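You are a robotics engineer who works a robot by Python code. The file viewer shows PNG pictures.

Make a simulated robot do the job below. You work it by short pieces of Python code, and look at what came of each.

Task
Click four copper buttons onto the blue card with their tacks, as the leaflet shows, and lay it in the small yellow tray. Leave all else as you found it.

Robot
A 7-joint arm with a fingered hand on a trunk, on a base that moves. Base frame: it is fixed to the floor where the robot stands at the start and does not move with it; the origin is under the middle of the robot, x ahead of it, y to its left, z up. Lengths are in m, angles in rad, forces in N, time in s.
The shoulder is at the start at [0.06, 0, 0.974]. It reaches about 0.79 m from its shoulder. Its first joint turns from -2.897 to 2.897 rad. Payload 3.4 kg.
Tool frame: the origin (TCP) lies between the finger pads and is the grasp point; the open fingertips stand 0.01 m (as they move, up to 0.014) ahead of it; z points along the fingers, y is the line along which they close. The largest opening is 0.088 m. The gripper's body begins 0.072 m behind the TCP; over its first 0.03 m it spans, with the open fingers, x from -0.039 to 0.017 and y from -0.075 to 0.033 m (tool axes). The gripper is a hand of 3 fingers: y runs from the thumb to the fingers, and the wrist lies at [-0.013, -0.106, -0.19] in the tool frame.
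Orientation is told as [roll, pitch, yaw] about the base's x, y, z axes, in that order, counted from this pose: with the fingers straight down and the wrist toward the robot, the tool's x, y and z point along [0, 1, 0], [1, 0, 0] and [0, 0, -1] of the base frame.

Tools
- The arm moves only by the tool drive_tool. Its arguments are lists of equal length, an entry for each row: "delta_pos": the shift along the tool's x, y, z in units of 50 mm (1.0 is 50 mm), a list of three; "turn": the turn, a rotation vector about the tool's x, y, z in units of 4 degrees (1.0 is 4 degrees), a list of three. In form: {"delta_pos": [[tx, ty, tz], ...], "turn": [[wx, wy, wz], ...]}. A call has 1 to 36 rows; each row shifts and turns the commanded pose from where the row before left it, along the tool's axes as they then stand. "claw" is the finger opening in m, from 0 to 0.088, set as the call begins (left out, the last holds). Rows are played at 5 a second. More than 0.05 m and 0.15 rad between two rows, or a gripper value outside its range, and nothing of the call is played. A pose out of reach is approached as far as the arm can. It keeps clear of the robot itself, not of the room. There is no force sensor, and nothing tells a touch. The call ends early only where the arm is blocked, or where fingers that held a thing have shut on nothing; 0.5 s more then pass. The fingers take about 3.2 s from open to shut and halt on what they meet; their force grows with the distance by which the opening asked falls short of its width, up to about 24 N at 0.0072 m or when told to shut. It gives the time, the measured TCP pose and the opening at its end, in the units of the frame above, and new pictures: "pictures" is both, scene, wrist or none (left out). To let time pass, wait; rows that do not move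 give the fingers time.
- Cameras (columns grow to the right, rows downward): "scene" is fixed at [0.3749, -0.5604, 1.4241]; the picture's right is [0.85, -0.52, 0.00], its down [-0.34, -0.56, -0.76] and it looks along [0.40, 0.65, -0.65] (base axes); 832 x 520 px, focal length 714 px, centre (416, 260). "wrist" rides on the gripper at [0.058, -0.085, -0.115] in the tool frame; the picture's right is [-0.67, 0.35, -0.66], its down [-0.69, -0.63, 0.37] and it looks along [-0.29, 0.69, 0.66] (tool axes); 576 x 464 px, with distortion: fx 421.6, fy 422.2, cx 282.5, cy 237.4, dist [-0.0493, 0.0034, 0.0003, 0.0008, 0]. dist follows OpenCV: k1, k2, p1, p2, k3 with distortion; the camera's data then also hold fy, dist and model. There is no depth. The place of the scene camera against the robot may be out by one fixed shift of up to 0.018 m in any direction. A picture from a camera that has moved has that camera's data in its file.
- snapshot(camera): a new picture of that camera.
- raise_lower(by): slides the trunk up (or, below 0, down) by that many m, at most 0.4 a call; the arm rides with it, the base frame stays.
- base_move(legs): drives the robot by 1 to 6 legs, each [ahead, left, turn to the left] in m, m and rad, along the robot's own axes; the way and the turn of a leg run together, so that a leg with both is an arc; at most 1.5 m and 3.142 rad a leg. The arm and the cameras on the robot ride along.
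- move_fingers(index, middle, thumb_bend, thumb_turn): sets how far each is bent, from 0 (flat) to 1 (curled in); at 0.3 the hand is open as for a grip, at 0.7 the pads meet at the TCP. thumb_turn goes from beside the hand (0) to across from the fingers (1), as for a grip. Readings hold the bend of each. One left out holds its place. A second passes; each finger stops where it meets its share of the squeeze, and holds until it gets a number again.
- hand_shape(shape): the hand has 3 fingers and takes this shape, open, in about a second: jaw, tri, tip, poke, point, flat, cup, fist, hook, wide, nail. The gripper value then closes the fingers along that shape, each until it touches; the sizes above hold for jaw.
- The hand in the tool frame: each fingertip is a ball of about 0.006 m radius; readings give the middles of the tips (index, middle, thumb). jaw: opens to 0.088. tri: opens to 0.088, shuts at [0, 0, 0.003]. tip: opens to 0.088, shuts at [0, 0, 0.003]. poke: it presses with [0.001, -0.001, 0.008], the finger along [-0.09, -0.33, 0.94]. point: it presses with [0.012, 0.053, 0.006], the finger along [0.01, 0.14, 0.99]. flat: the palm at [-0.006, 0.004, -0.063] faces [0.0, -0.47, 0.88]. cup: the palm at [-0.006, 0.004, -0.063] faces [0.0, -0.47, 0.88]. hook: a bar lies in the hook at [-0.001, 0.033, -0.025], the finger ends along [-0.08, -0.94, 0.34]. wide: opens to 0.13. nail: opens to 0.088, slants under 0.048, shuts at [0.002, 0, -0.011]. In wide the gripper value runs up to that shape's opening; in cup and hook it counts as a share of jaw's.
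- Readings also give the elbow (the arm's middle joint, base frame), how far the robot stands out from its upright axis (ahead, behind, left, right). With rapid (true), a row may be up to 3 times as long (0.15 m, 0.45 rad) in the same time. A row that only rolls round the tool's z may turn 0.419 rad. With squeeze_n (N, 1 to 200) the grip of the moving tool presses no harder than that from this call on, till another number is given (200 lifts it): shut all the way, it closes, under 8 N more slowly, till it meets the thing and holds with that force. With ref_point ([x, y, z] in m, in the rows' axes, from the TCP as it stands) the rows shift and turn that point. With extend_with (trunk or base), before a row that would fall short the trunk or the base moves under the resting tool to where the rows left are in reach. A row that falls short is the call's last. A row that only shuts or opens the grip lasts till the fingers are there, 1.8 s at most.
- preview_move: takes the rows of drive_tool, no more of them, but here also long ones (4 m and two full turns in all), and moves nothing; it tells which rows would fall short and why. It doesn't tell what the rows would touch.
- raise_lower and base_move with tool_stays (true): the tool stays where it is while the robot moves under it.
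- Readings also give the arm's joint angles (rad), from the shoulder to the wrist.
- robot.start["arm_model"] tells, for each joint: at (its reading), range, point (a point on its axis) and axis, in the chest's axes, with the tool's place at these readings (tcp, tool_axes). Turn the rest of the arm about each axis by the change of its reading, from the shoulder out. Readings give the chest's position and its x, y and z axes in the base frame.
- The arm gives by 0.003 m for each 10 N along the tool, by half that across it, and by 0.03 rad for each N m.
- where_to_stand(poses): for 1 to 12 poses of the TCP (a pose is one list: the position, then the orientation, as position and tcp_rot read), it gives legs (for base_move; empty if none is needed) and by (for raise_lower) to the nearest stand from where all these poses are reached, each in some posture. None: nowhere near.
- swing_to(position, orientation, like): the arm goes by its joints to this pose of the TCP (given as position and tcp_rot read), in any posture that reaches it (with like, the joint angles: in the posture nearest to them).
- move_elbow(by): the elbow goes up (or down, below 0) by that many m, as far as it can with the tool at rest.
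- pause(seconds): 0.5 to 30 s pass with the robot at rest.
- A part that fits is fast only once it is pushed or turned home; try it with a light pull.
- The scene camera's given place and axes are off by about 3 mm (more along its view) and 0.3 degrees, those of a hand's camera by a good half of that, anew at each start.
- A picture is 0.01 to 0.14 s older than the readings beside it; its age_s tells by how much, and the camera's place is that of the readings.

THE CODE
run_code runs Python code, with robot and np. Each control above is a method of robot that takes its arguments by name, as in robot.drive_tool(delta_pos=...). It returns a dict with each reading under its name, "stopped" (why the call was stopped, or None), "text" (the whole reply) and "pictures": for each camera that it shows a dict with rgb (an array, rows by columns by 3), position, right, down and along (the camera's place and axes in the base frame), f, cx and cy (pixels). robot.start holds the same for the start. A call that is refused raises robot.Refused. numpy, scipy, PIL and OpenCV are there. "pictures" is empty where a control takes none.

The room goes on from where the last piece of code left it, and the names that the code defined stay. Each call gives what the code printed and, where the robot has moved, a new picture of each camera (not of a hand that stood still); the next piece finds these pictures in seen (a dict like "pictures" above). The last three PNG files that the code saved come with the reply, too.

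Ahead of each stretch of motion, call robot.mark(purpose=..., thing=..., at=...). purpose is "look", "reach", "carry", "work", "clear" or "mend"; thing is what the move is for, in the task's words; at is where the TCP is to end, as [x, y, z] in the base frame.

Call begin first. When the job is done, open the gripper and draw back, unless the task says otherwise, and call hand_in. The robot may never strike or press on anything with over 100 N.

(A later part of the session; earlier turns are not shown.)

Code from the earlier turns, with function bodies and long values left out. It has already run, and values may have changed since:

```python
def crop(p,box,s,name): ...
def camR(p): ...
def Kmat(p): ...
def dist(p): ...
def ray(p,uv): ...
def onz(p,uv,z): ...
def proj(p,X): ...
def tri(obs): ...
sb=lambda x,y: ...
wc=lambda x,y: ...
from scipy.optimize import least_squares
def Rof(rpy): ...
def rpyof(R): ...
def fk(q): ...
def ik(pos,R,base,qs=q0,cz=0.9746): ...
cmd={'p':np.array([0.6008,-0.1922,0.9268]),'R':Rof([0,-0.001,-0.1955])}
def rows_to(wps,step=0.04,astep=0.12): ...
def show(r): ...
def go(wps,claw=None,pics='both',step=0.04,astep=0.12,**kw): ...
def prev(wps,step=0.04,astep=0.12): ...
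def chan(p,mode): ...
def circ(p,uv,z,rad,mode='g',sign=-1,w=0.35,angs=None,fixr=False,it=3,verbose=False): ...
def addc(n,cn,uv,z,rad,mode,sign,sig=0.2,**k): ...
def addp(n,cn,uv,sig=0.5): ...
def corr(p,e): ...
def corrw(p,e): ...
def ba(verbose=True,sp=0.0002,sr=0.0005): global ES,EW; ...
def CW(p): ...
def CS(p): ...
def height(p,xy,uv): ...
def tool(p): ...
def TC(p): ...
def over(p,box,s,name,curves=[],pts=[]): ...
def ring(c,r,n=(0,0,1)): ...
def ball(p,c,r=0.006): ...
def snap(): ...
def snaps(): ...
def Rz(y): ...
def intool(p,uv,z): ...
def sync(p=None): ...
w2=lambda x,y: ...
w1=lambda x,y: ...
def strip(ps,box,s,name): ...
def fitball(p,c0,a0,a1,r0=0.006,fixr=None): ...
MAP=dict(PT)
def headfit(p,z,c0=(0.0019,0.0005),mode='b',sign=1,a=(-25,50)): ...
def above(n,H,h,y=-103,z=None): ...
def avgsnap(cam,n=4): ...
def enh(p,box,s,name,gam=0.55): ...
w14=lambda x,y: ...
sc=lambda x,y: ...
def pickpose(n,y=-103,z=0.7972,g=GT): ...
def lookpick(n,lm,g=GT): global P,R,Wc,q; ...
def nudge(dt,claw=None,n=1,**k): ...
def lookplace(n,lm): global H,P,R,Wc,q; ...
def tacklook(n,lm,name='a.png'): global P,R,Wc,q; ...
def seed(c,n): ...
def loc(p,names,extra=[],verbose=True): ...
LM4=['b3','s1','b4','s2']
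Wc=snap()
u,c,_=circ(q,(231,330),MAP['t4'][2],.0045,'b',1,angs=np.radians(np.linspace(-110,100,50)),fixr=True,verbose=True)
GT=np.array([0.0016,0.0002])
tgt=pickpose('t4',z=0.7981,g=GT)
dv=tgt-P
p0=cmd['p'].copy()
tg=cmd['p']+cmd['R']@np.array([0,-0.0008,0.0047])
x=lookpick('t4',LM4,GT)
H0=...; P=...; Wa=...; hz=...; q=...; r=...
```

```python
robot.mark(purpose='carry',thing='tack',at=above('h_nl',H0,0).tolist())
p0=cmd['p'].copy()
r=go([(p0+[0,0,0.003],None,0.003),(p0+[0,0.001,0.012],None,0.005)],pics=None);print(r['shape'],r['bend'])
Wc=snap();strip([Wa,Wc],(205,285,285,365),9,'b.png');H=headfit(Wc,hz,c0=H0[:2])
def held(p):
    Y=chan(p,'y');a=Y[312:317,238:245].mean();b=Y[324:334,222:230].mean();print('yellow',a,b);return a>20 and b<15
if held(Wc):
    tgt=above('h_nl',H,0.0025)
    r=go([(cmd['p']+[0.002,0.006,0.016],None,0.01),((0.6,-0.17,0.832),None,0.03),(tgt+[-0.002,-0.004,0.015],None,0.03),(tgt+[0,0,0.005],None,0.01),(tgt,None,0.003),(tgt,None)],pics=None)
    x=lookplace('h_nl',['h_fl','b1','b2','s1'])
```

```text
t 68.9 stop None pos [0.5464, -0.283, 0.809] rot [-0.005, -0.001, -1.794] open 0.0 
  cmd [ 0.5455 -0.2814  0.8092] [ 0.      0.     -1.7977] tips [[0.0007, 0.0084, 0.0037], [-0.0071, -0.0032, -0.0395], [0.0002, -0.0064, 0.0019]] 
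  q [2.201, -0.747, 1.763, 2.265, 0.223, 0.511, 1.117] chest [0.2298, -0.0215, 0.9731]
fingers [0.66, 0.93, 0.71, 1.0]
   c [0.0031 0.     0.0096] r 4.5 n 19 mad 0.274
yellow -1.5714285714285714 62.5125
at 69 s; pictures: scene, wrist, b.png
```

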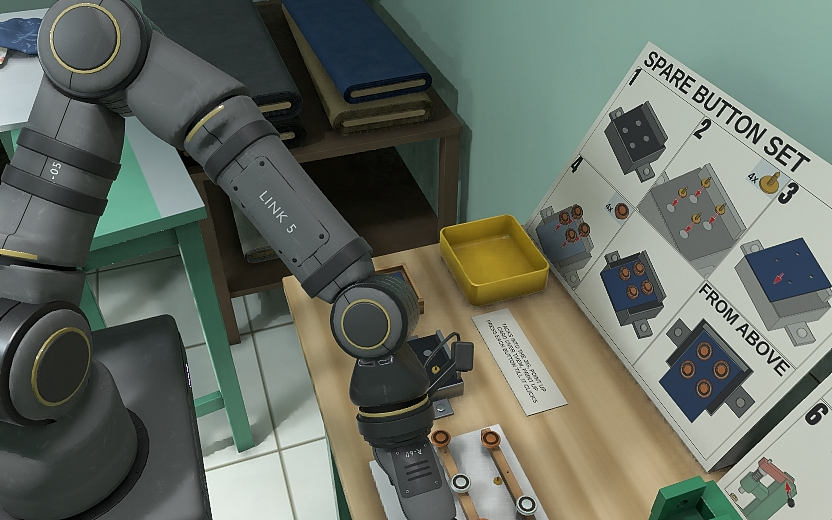

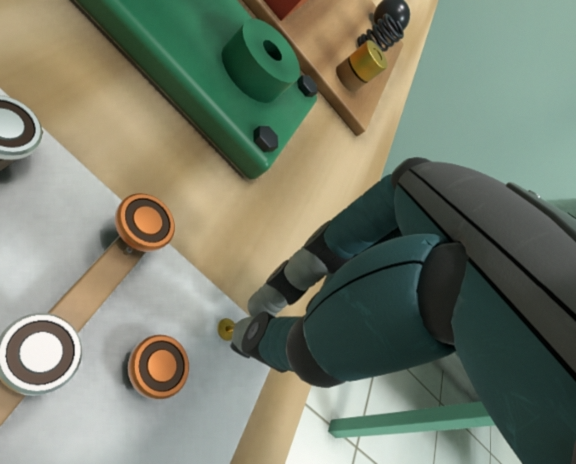

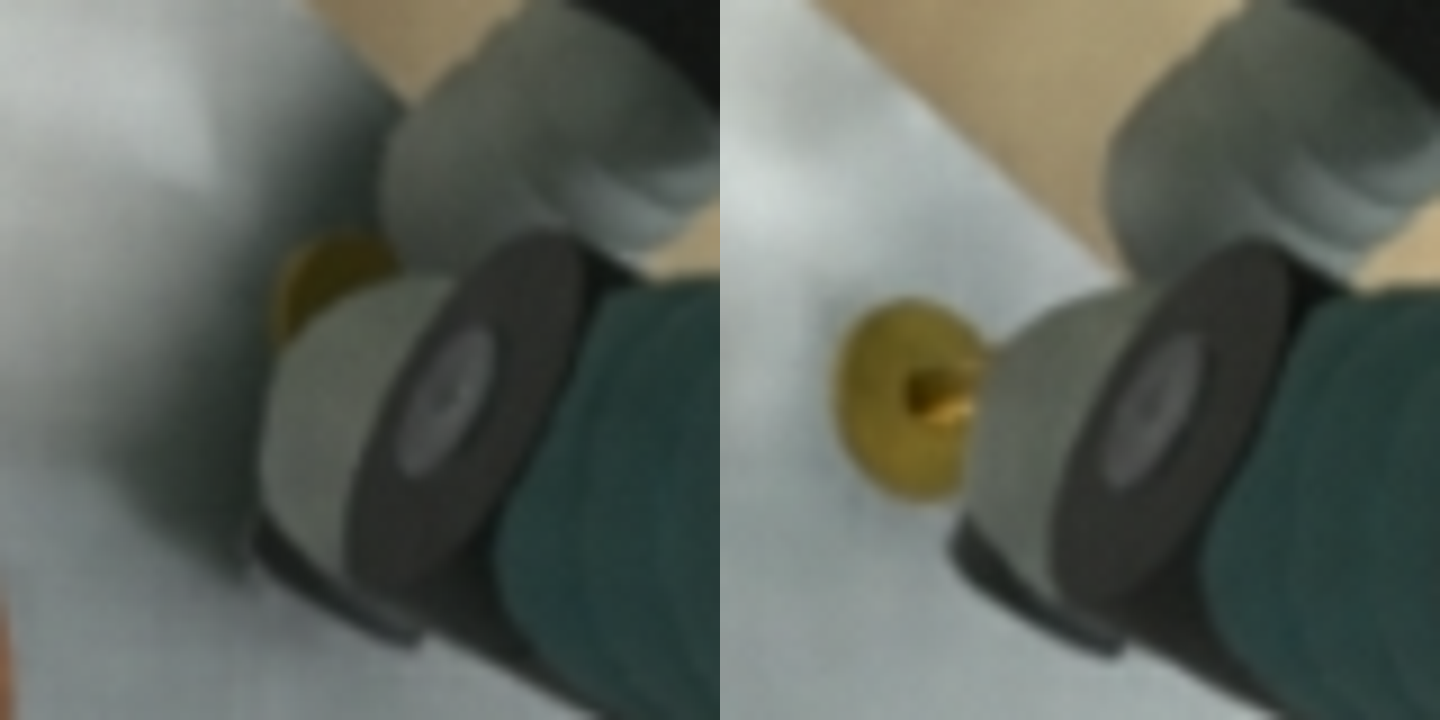

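```python
q,P,R=loc(Wc,LM4)
u,c,_=circ(q,(226.5,329),MAP['t4'][2],.0045,'b',1,angs=np.radians(np.linspace(-110,100,50)),fixr=True,verbose=True);MAP['t4']=c
GT=np.array([0.0013,0.0004])
tgt=pickpose('t4',z=0.7978,g=GT)
robot.mark(purpose='mend',thing='tack',at=tgt.tolist())
dv=tgt-P;p0=cmd['p'].copy()
r=go([(p0+[dv[0],dv[1],-0.002],None),(p0+[dv[0],dv[1],-0.004],None),(p0+dv,None,0.002)],claw=0.0045,pics=None)
x=lookpick('t4',LM4,GT)
def pinch(n,LM,x,tb=0.735):
    global Wa,hz,H0,r
    r=robot.move_fingers(thumb_bend=tb);show(r);print(r['bend'])
    Wa=snap();q,P,R=loc(Wa,LM);hz=(R.T@(MAP[n]-P))[2]
    strip([Wc,Wa],(205,285,285,365),9,'a.png')
    H0=headfit(Wa,hz,c0=(x[0],.001),mode='y',sign=-1)
if abs(x[0]-.0015)<.0007 and x[2]<.0098:pinch('t4',LM4,x)
```

```text
loc [ 0.5463 -0.2831  0.8094] [-0.0056 -0.0003 -1.7944] res [0.17 0.02 0.14 0.09] minus cmd [ 0.79 -1.73  0.27]
   c [ 0.5482 -0.2848  0.7885] r 4.5 n 50 mad 0.051
t 70.4 stop None pos [0.5463, -0.2857, 0.7989] rot [-0.005, -0.005, -1.798] open 0.004 
  cmd [ 0.5462 -0.2824  0.7975] [ 0.      0.     -1.7977] tips [[0.0007, 0.0084, 0.0037], [-0.0071, -0.0032, -0.0395], [0.0005, -0.0095, 0.0024]] 
  q [2.238, -0.764, 1.81, 2.267, 0.241, 0.48, 1.121] chest [0.2296, -0.0214, 0.9732]
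loc [ 0.5455 -0.2841  0.7982] [-0.0066 -0.0017 -1.7951] res [0.13 0.05 0.14 0.08] minus cmd [-0.68 -1.75  0.69]
tack in tool [0.0028 0.     0.0097]
at 70 s; pictures: scene, wrist, a.png
```

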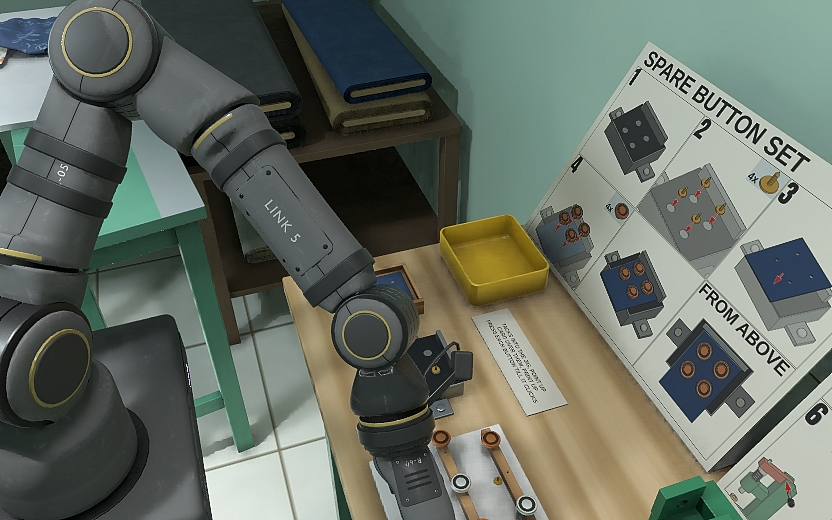

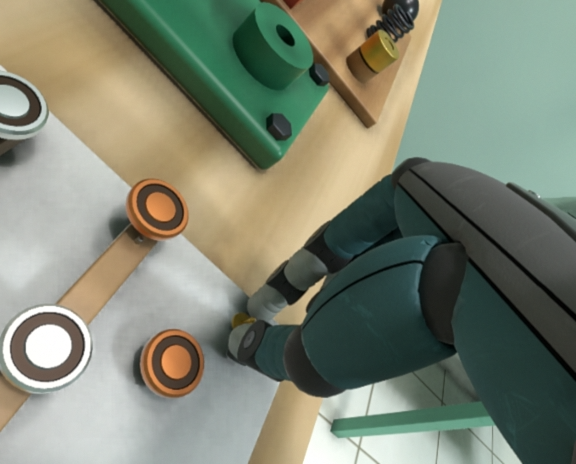

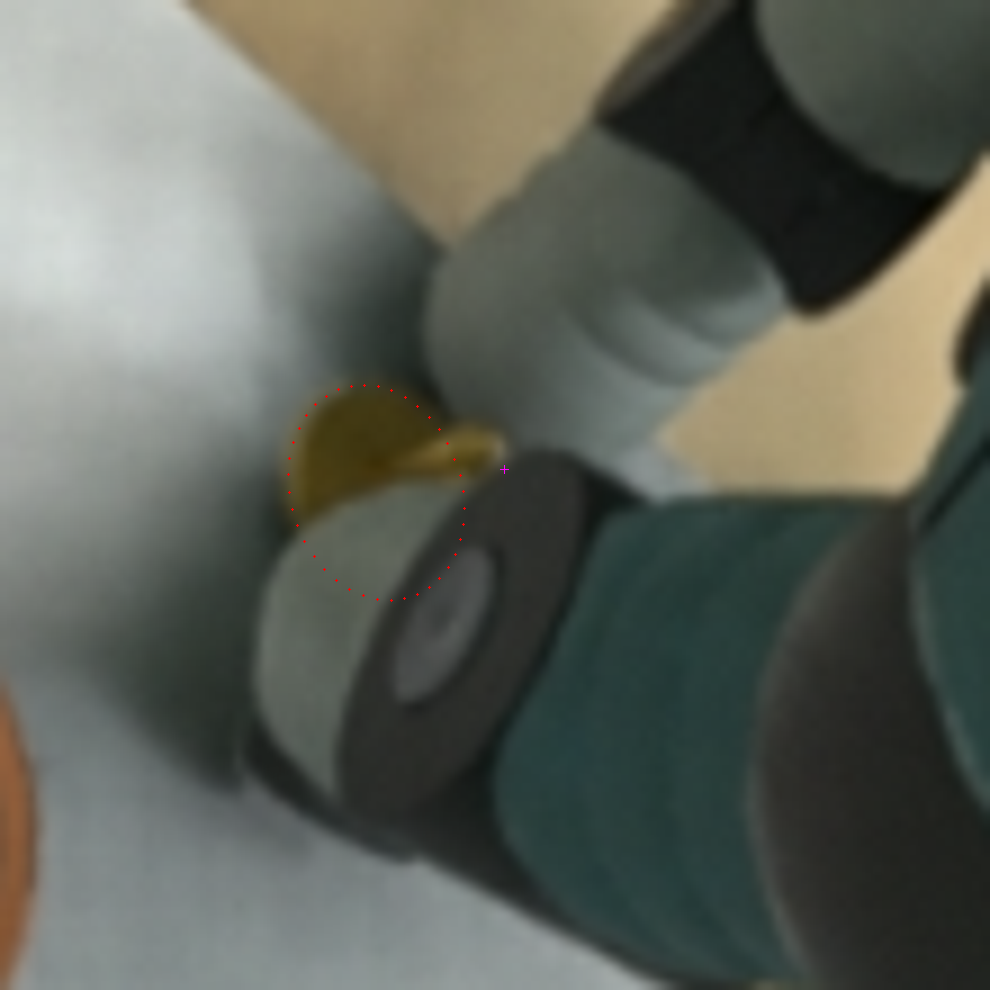

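```python
r=nudge([0.0012,0,0.0002])
x=lookpick('t4',LM4,GT)
if abs(x[0]-.0015)<.0007 and x[2]<.0098:pinch('t4',LM4,x,0.73)
```

```text
t 71.2 stop None pos [0.5462, -0.285, 0.7982] rot [-0.007, -0.003, -1.794] open 0.0064 
  cmd [ 0.5474 -0.2826  0.7973] [ 0.      0.     -1.7977] tips [[0.0008, 0.0074, 0.0027], [-0.0071, -0.0032, -0.0395], [0.0001, -0.0086, 0.0021]] 
  q [2.239, -0.768, 1.813, 2.262, 0.243, 0.483, 1.122] chest [0.2296, -0.0214, 0.9731]
loc [ 0.547  -0.2841  0.798 ] [-0.0069 -0.0038 -1.7952] res [0.06 0.04 0.15 0.05] minus cmd [-0.38 -1.42  0.69]
tack in tool [0.0014 0.0004 0.0095]
t 72.2 stop None pos [0.5464, -0.2848, 0.7982] rot [-0.007, -0.001, -1.794] open 0.002 
  cmd [ 0.5474 -0.2826  0.7973] [ 0.      0.     -1.7977] tips [[0.0008, 0.0074, 0.0027], [-0.0071, -0.0032, -0.0395], [-0.0004, -0.0088, 0.0029]] 
  q [2.241, -0.766, 1.813, 2.262, 0.243, 0.482, 1.121] chest [0.2297, -0.0213, 0.9731]
[0.68, 0.93, 0.68, 1.0]
loc [ 0.5474 -0.2838  0.7979] [-0.0055 -0.0001 -1.7938] res [0.13 0.02 0.13 0.11] minus cmd [ 0.06 -1.15  0.53]
   c [0.0011 0.0006 0.0093] r 4.5 n 24 mad 0.007
at 72 s; pictures: scene, wrist, a.png
```

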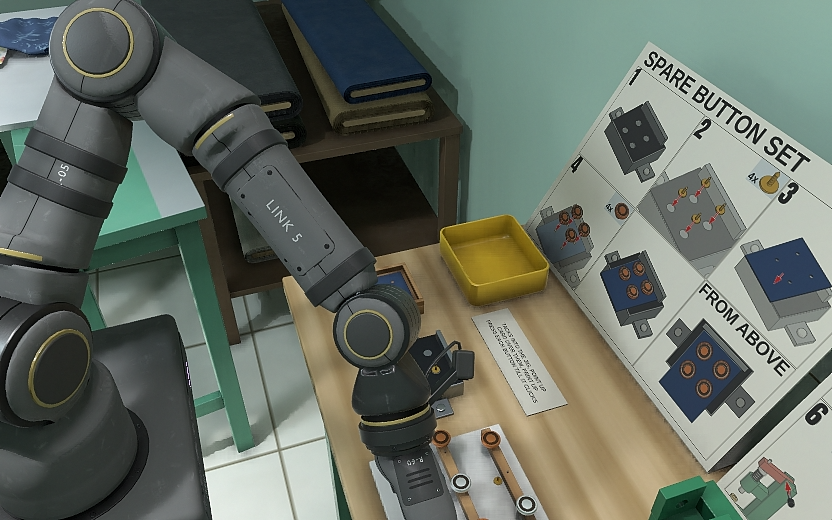

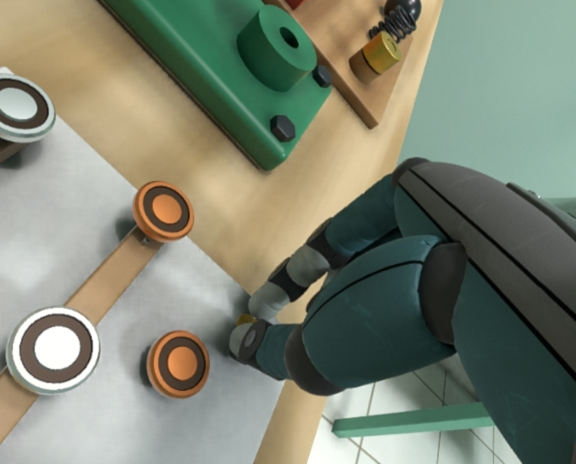

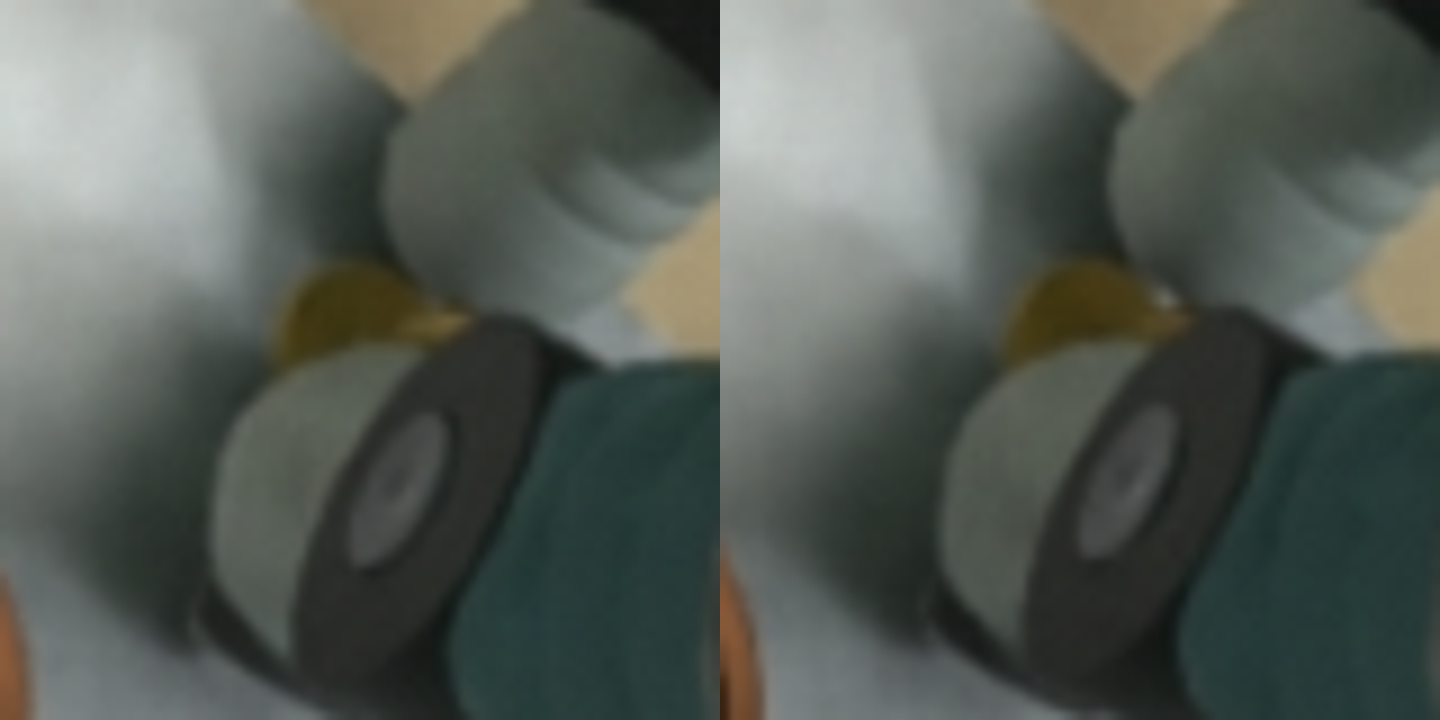

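```python
r=nudge([-0.0002,0,-0.0003],squeeze_n=4)
x=lookpick('t4',LM4,GT)
pinch('t4',LM4,x,0.728)
```

```text
t 72.5 stop None pos [0.5464, -0.2848, 0.7982] rot [-0.007, -0.001, -1.794] open 0.002 
  cmd [ 0.5472 -0.2826  0.7976] [ 0.      0.     -1.7977] tips [[0.0008, 0.0074, 0.0027], [-0.0071, -0.0032, -0.0395], [-0.0004, -0.0088, 0.0029]] 
  q [2.241, -0.764, 1.813, 2.262, 0.243, 0.482, 1.121] chest [0.2297, -0.0213, 0.9731]
loc [ 0.5474 -0.2838  0.7979] [-0.0055 -0.     -1.7937] res [0.12 0.01 0.13 0.11] minus cmd [ 0.25 -1.2   0.23]
tack in tool [0.001  0.0008 0.0093]
t 73.6 stop None pos [0.5464, -0.285, 0.7979] rot [-0.007, -0.001, -1.794] open 0.0 
  cmd [ 0.5472 -0.2826  0.7976] [ 0.      0.     -1.7977] tips [[0.0008, 0.0074, 0.0027], [-0.0071, -0.0032, -0.0395], [0.0002, -0.0045, 0.0019]] 
  q [2.241, -0.766, 1.815, 2.264, 0.244, 0.482, 1.122] chest [0.2298, -0.0214, 0.9731]
[0.68, 0.93, 0.72, 1.0]
loc [ 0.5475 -0.2839  0.7975] [-0.0055 -0.001  -1.794 ] res [0.14 0.03 0.12 0.12] minus cmd [ 0.28 -1.29 -0.1 ]
   c [0.0014 0.0019 0.009 ] r 4.5 n 24 mad 0.013
at 74 s; pictures: scene, wrist, a.png
```

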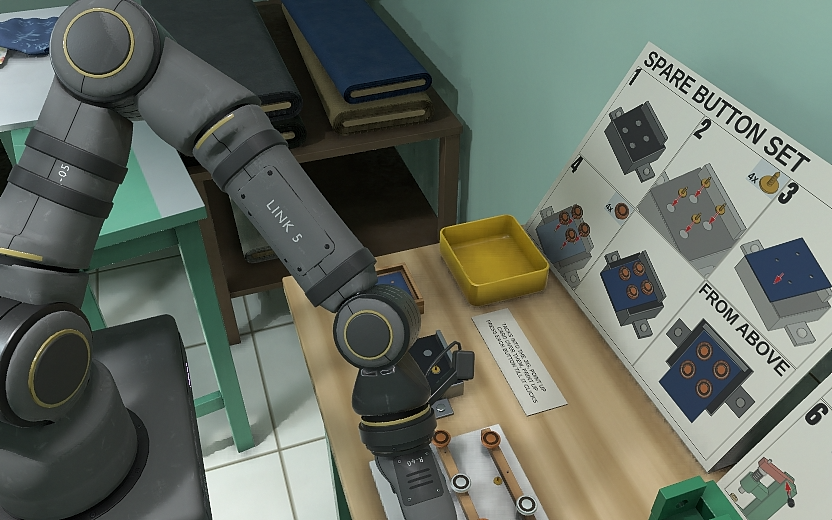

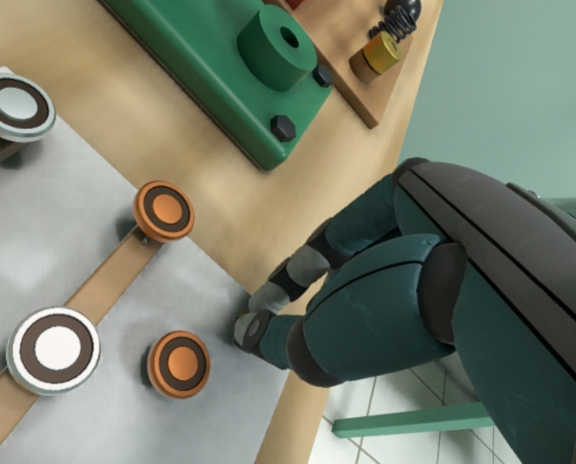

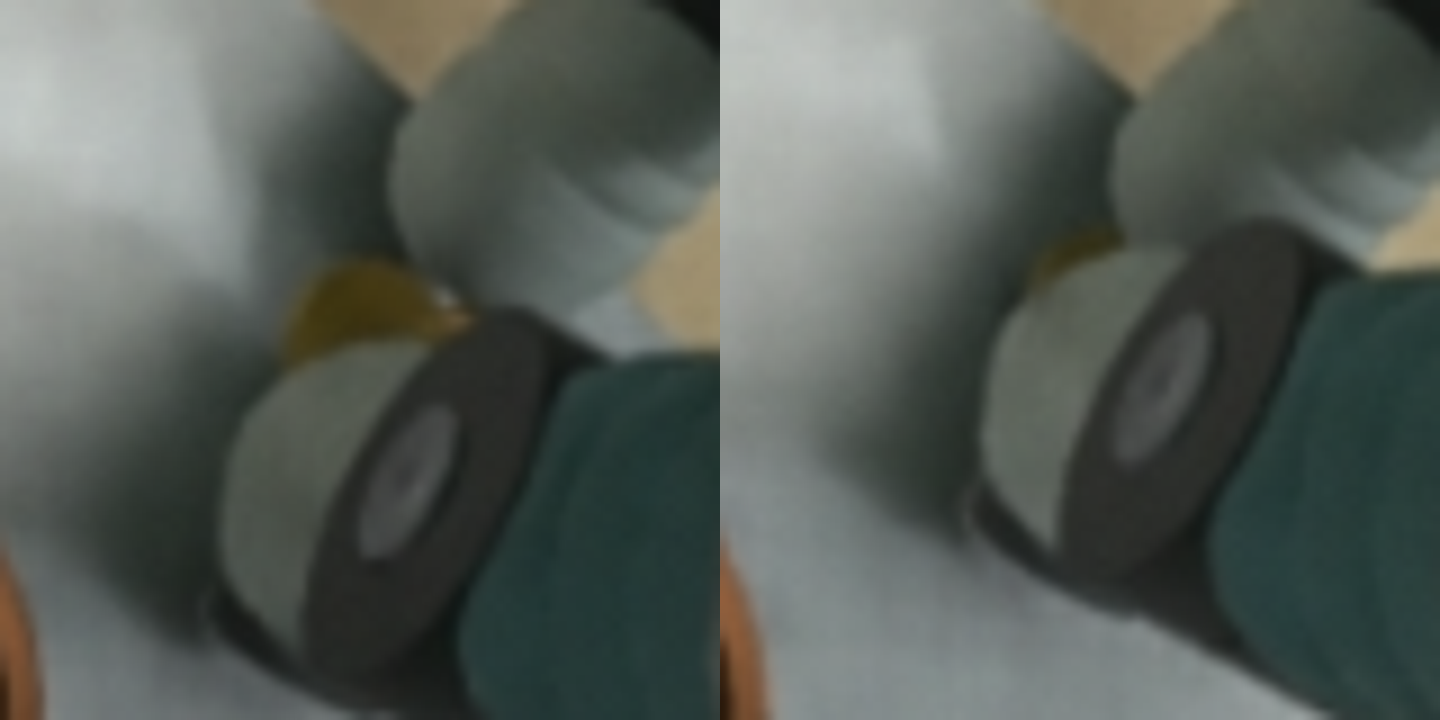

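```python
robot.mark(purpose='carry',thing='tack',at=above('h_nl',H0,0).tolist())
p0=cmd['p'].copy()
r=go([(p0+[0,0,0.003],None,0.003),(p0+[0,0.001,0.012],None,0.005)],pics=None);print(r['shape'],r['bend'])
Wc=snap();strip([Wa,Wc],(205,285,285,365),9,'b.png');H=headfit(Wc,hz,c0=H0[:2]);held(Wc)
```

```text
t 74.6 stop None pos [0.5482, -0.2836, 0.8089] rot [-0.007, -0.001, -1.794] open 0.0 
  cmd [ 0.5472 -0.2816  0.8096] [ 0.      0.     -1.7977] tips [[0.0011, 0.0087, 0.0029], [-0.0071, -0.0032, -0.0395], [0.0011, -0.0032, 0.0017]] 
  q [2.203, -0.75, 1.765, 2.264, 0.229, 0.511, 1.115] chest [0.2298, -0.0215, 0.9731]
fingers [0.66, 0.93, 0.71, 1.0]
   c [0.0012 0.0019 0.009 ] r 4.5 n 24 mad 0.087
yellow 4.871428571428571 -3.6875
at 75 s; pictures: scene, wrist, b.png
```

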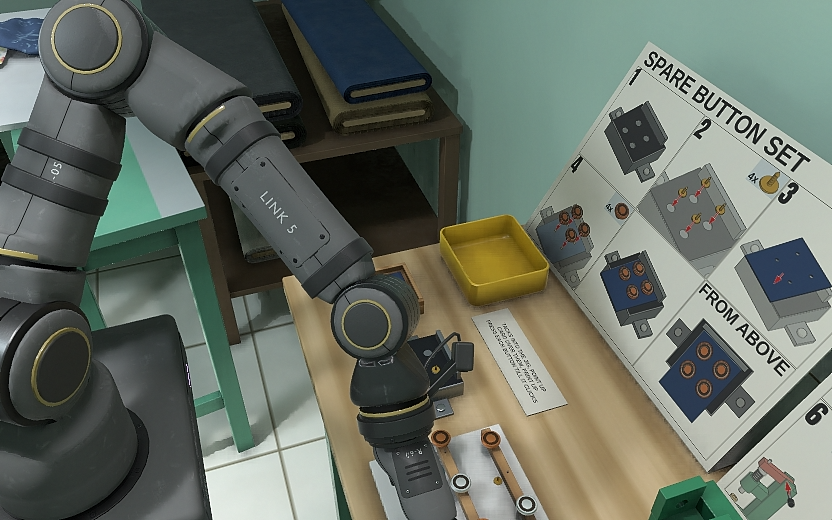

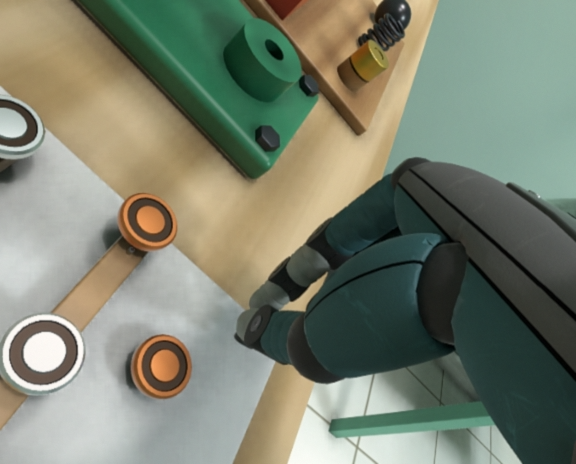

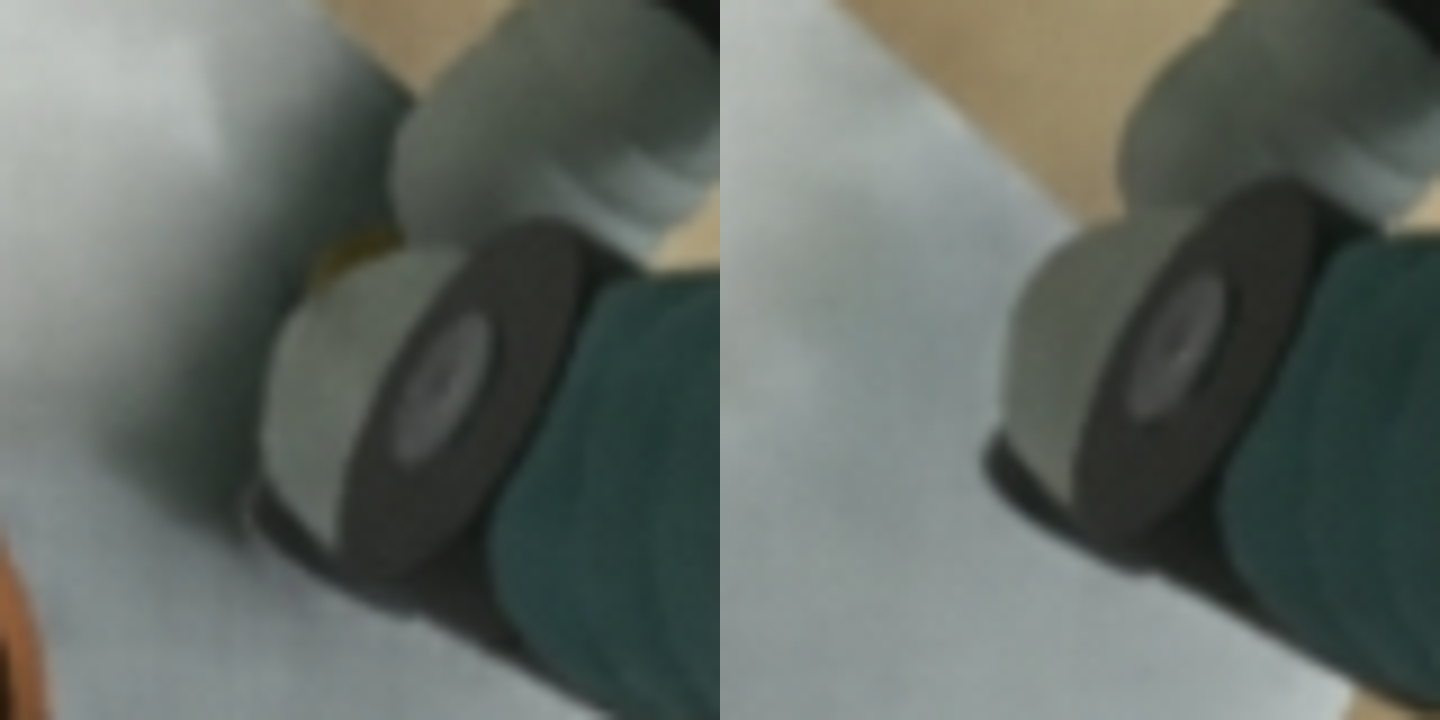

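```python
r=go([(cmd['p']+[0.001,0.004,0.018],None,0.009)],pics=None)
Wc=avgsnap('wrist',3);enh(Wc,(190,270,300,380),9,'a.png',.7)
```

```text
t 75.8 stop None pos [0.5476, -0.2792, 0.8265] rot [-0.007, -0.001, -1.794] open 0.0 
  cmd [ 0.5482 -0.2776  0.8276] [ 0.      0.     -1.7977] tips [[0.0011, 0.0087, 0.0029], [-0.0071, -0.0032, -0.0395], [0.0011, -0.0032, 0.0017]] 
  q [2.135, -0.731, 1.686, 2.257, 0.206, 0.567, 1.11] chest [0.2298, -0.0215, 0.9731]
at 76 s; pictures: scene, wrist, a.png
```

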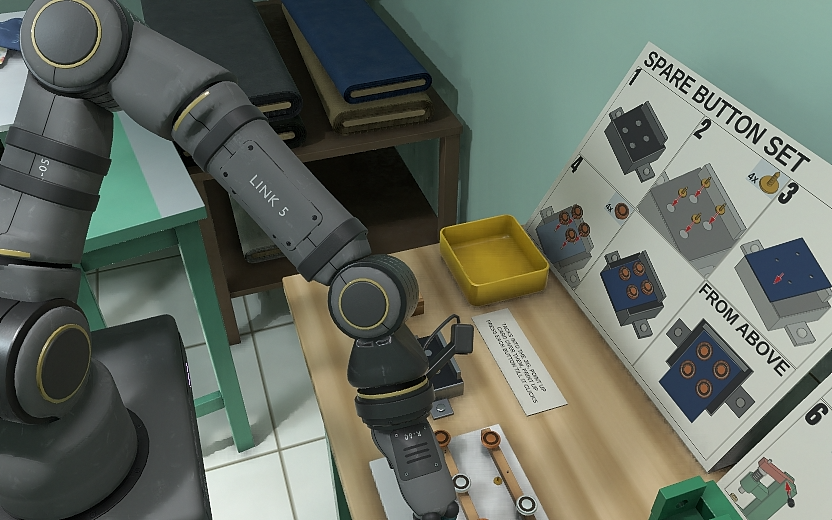

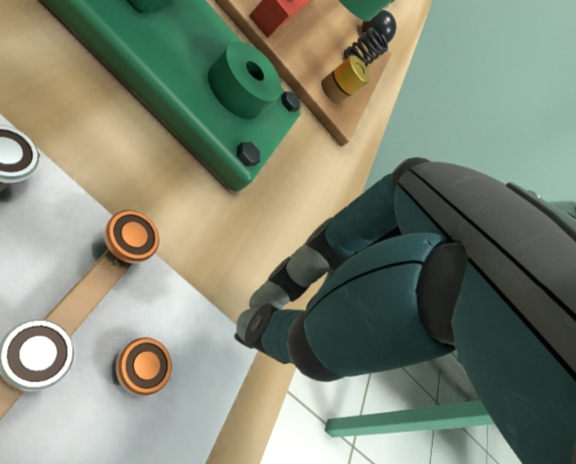

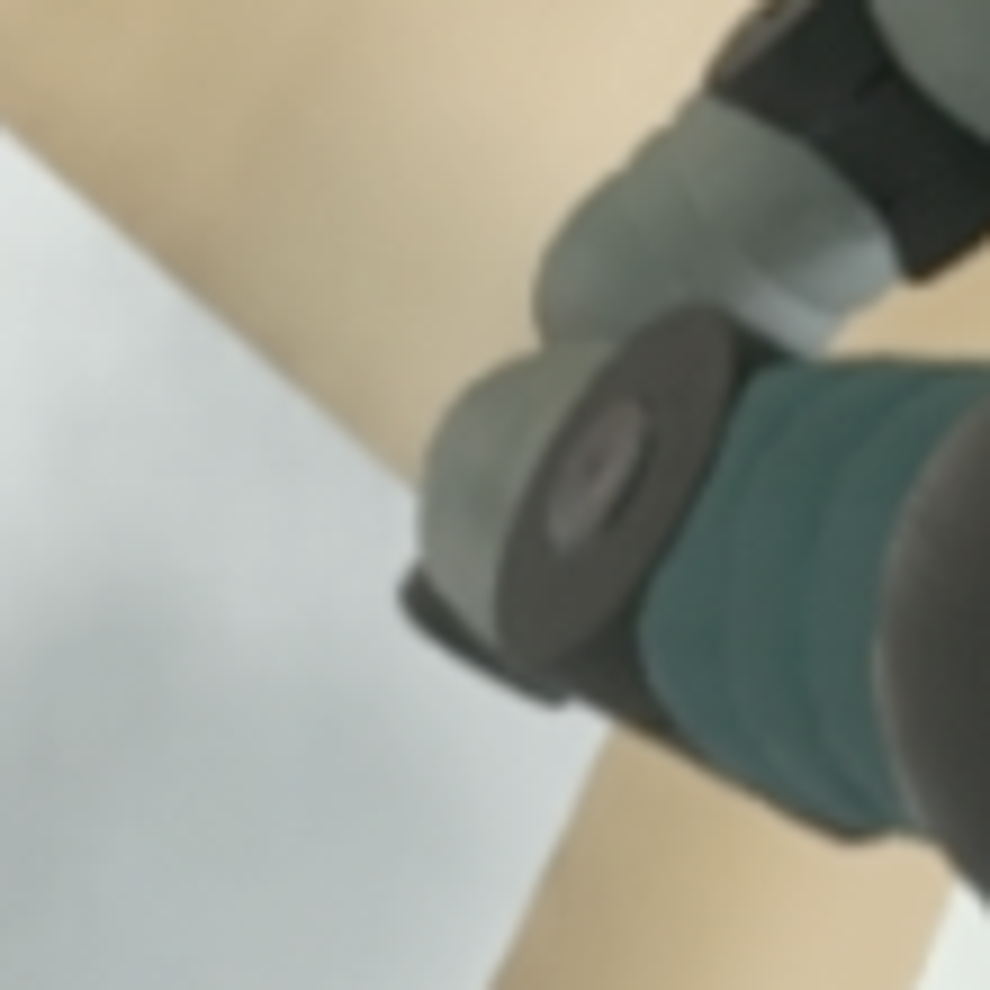

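```python
H=np.array([0.0010,0.0028,0.0088])
tgt=above('h_nl',H,0.0025)
r=go([((0.6,-0.17,0.832),None,0.03),(tgt+[-0.002,-0.004,0.015],None,0.03),(tgt+[0,0,0.005],None,0.01),(tgt,None,0.003),(tgt,None)],pics=None)
LMn=['h_fl','b1','b2','s1']
Wc=avgsnap('wrist',3);q,P,R=loc(Wc,LMn);x=R.T@(MAP['h_nl']-P);print(x)
t=TC(Wc);t['rgb']=(255*(Wc['rgb']/255.)**.6).astype(np.uint8)
over(t,(210,285,285,360),12,'a.png',[ring(x,.0048),ring(H,.0045)],[])
B=avgsnap('scene',3);enh(B,(375,315,455,395),14,'b.png')
```

```text
t 78.6 stop None pos [0.6418, -0.0748, 0.8138] rot [-0.007, -0.001, -1.794] open 0.0 
  cmd [ 0.6424 -0.0737  0.8146] [ 0.      0.     -1.7977] tips [[0.0011, 0.0087, 0.0029], [-0.0071, -0.0032, -0.0395], [0.0011, -0.0032, 0.0017]] 
  q [1.717, -0.97, 1.81, 1.979, 0.349, 1.042, 1.564] chest [0.2298, -0.0211, 0.9735]
loc [ 0.643  -0.0732  0.8139] [-0.0043 -0.0016 -1.7939] res [0.05 0.15 0.19 0.12] minus cmd [ 0.52  0.59 -0.75]
[0.0007 0.0035 0.0111]
at 79 s; pictures: scene, wrist, a.png, b.png
```

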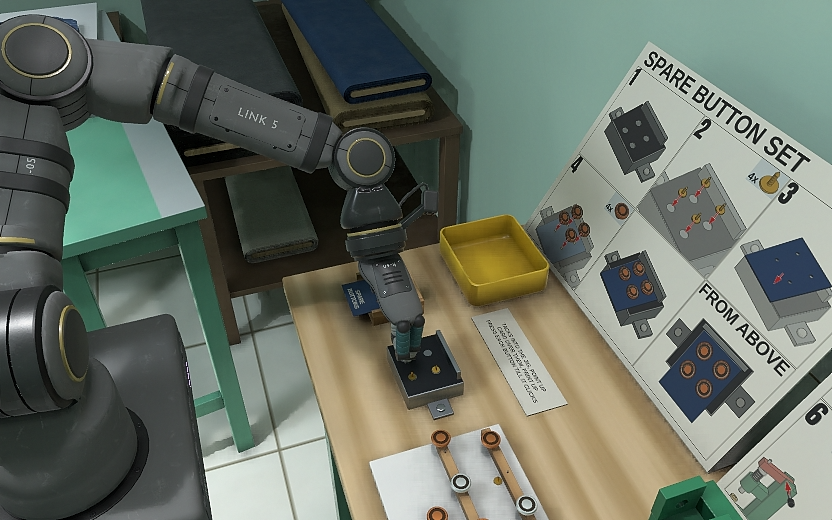

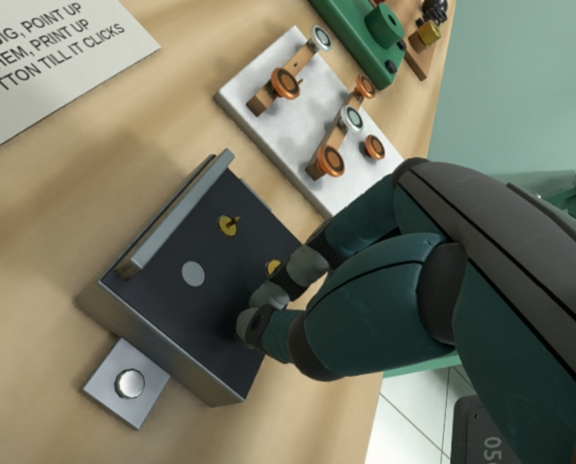

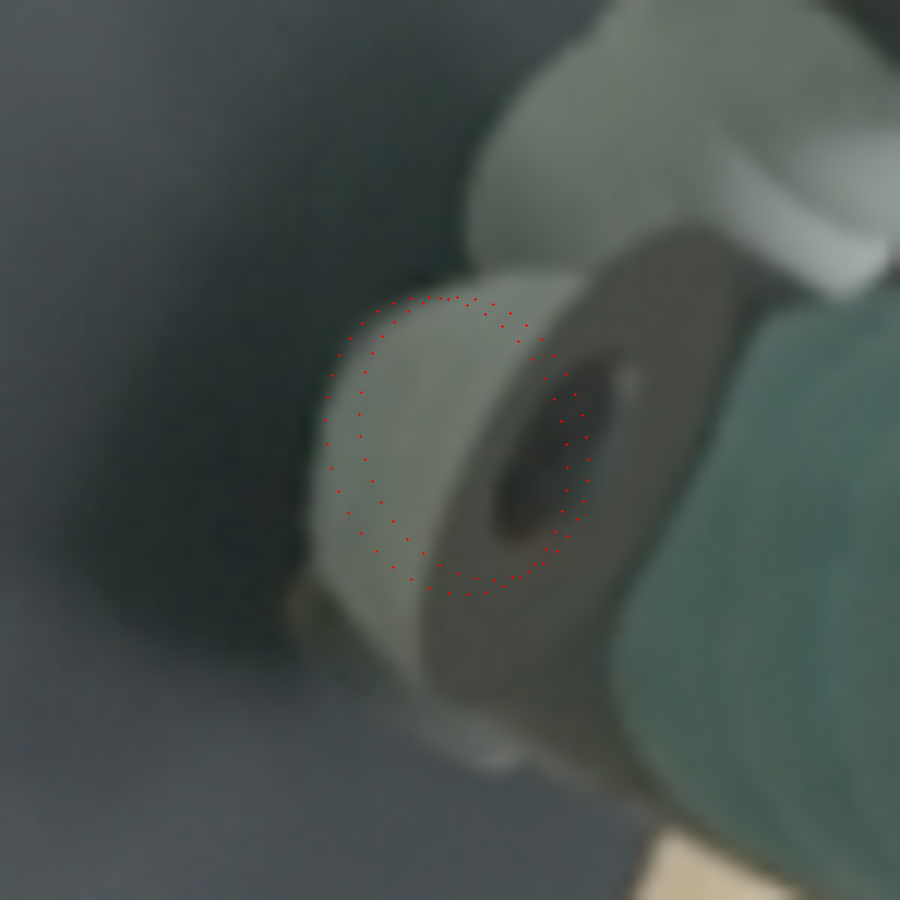

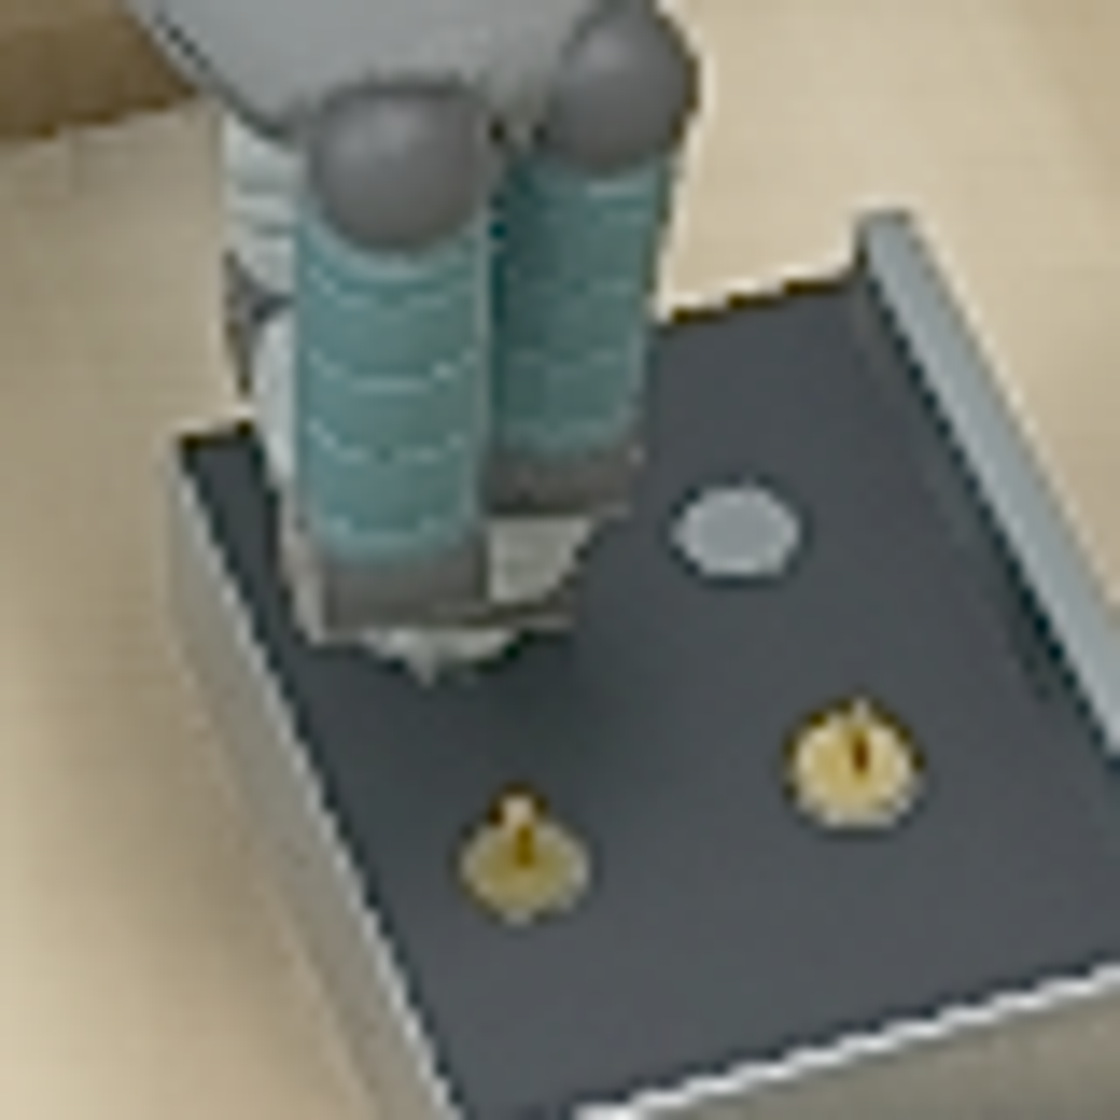

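```python
r=nudge([0,0.0012,0.0011])
r=robot.move_fingers(thumb_bend=0.716);show(r)
def look2(n,LM):
    global Wc,q,P,R
    Wc=avgsnap('wrist',3);q,P,R=loc(Wc,LM);x=R.T@(MAP[n]-P);print('seat in tool',x)
    t=TC(Wc);t['rgb']=(255*(Wc['rgb']/255.)**.6).astype(np.uint8)
    over(t,(210,285,285,360),12,'a.png',[ring(x,.0048)],[x-[0,0,.008]]);return x
x=look2('h_nl',LMn)
```

```text
t 79.4 stop None pos [0.6419, -0.0763, 0.8136] rot [-0.005, -0.003, -1.794] open 0.0 
  cmd [ 0.6422 -0.0749  0.8135] [ 0.      0.     -1.7977] tips [[0.0011, 0.0087, 0.0029], [-0.0071, -0.0032, -0.0395], [0.0011, -0.0032, 0.0017]] 
  q [1.721, -0.972, 1.812, 1.981, 0.351, 1.037, 1.562] chest [0.2297, -0.021, 0.9735]
t 80.4 stop None pos [0.6426, -0.0778, 0.8124] rot [-0.007, -0.003, -1.794] open 0.0 
  cmd [ 0.6422 -0.0749  0.8135] [ 0.      0.     -1.7977] tips [[0.0008, 0.0082, 0.0028], [-0.0071, -0.0032, -0.0395], [0.0, -0.0046, 0.0024]] 
  q [1.721, -0.972, 1.812, 1.983, 0.349, 1.037, 1.562] chest [0.2297, -0.0211, 0.9735]
loc [ 0.6425 -0.0746  0.8132] [-0.0034 -0.0006 -1.7944] res [0.04 0.18 0.09 0.12] minus cmd [ 0.32  0.28 -0.31]
seat in tool [0.0008 0.0019 0.0104]
at 80 s; pictures: scene, wrist, a.png
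```

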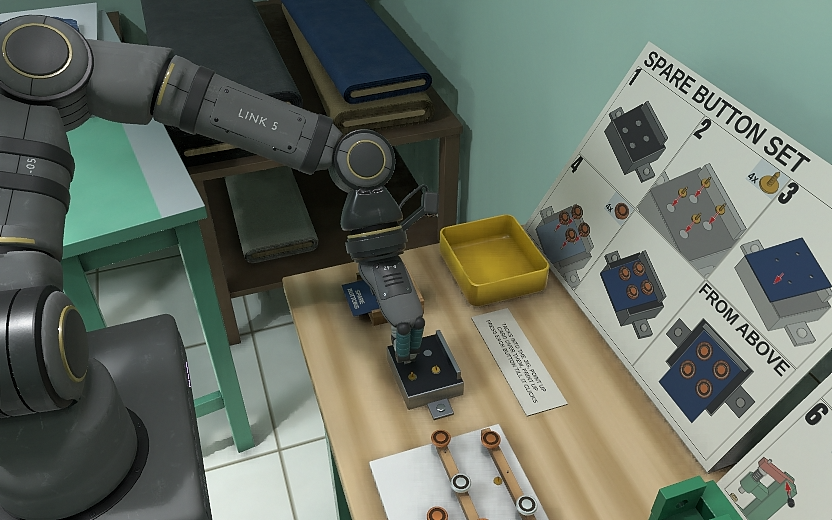

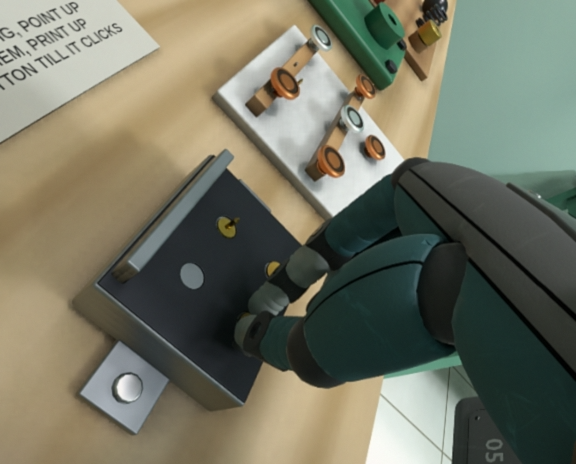

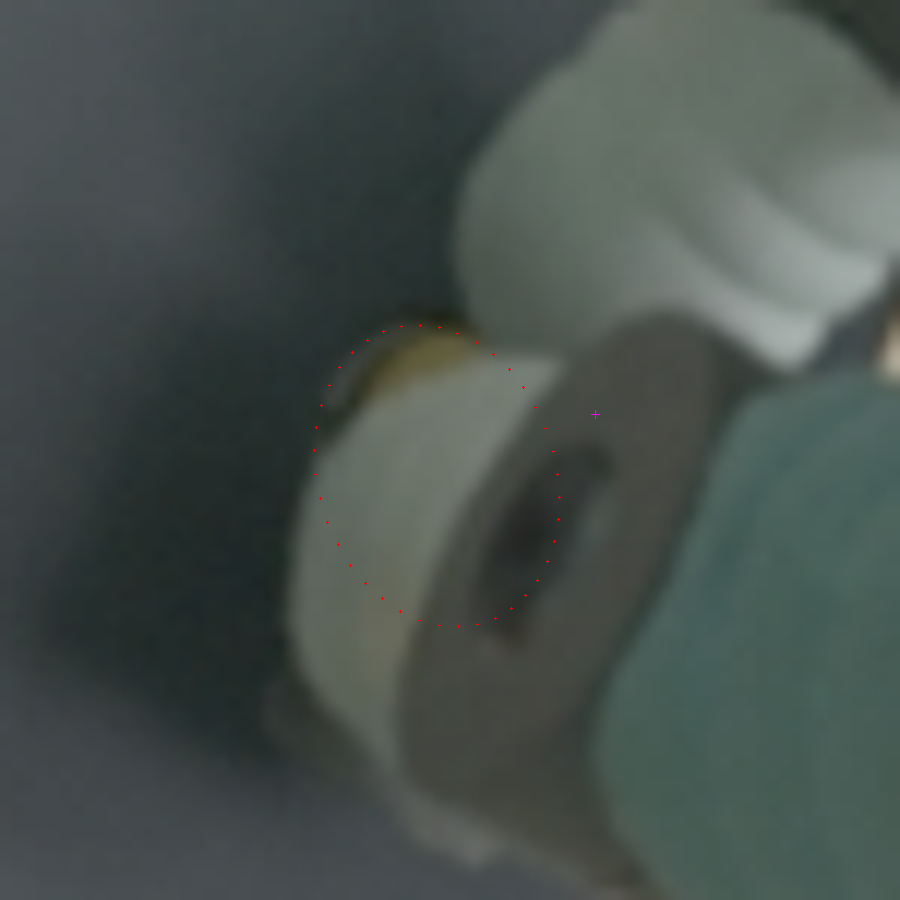

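```python
t=TC(Wc)
pts=[(210+a/12-.5,285+b/12-.5) for a,b in [(362,397),(378,366),(405,343),(440,331),(468,334)]]
for z in (0.0084,0.009):
    Pp=np.array([onz(t,u,z) for u in pts]);s=least_squares(lambda c:np.linalg.norm(Pp[:,:2]-c,axis=1)*1e3-4.45,[.001,.002],x_scale=1e-3);print(z,s.x,s.fun.round(2))
H=headfit(Wc,.0086,c0=(.0004,.002),mode='y',sign=-1,a=(15,65))
t['rgb']=(255*(Wc['rgb']/255.)**.5).astype(np.uint8)
over(t,(228,302,264,338),25,'a.png',[ring(x,.0048),ring(H,.0045),ring(H+[0,0,.0013],.0045)])
```

```text
0.0084 [0.0009 0.0014] [-0.02  0.02 -0.    0.02 -0.02]
0.009 [0.0006 0.0018] [-0.02  0.02 -0.01  0.02 -0.02]
   c [0.0006 0.0016 0.0086] r 4.5 n 24 mad 0.003
at 80 s; pictures: a.png
```

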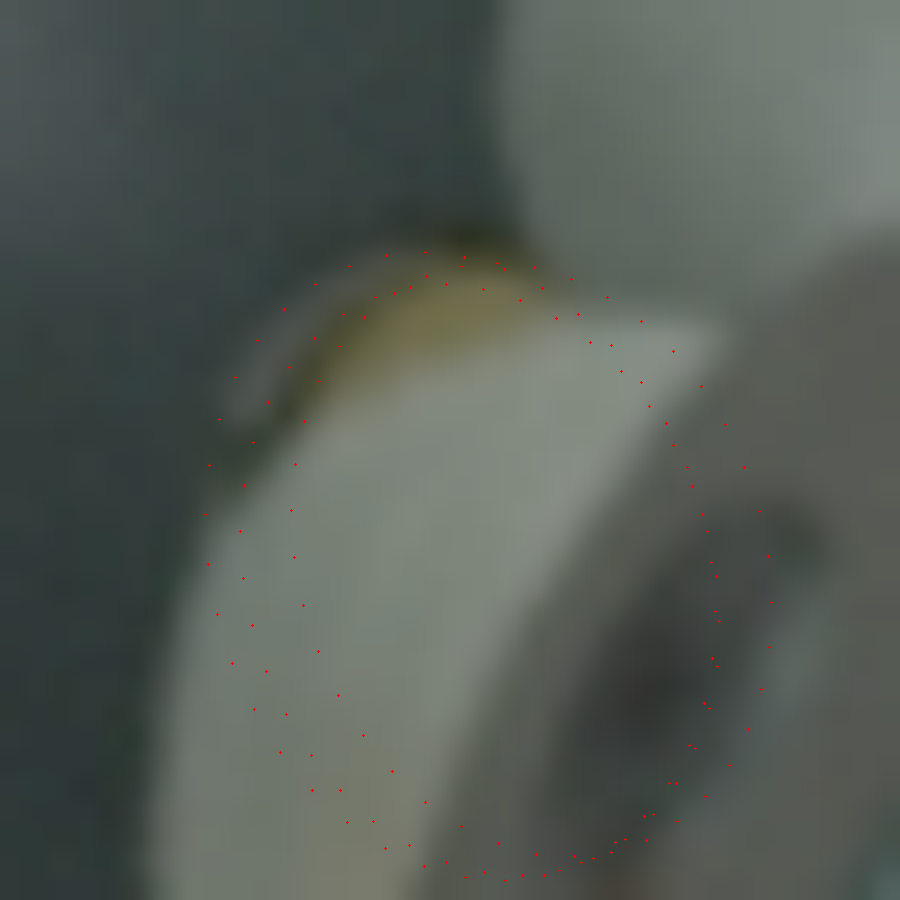

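```python
r=nudge([0.0001,0,0.0001],claw=0.012)
c=tacklook('h_nl',LMn)
```

```text
t 81.9 stop None pos [0.6424, -0.0777, 0.8127] rot [-0.007, -0.003, -1.794] open 0.0123 
  cmd [ 0.6423 -0.0749  0.8134] [ 0.      0.     -1.7977] tips [[-0.0001, 0.0132, 0.0024], [-0.0073, -0.0025, -0.0405], [-0.0011, -0.0118, 0.0024]] 
  q [1.721, -0.972, 1.81, 1.983, 0.349, 1.037, 1.56] chest [0.2296, -0.0211, 0.9735]
loc [ 0.6423 -0.0745  0.8133] [-0.0037 -0.0001 -1.7945] res [0.03 0.22 0.09 0.17] minus cmd [ 0.    0.43 -0.07]
seat in tool [0.001  0.002  0.0106]
head off (world) [-0.12  0.64  0.93] tool [-0.27 -0.6  -0.93]
at 82 s; pictures: scene, wrist, a.png
```

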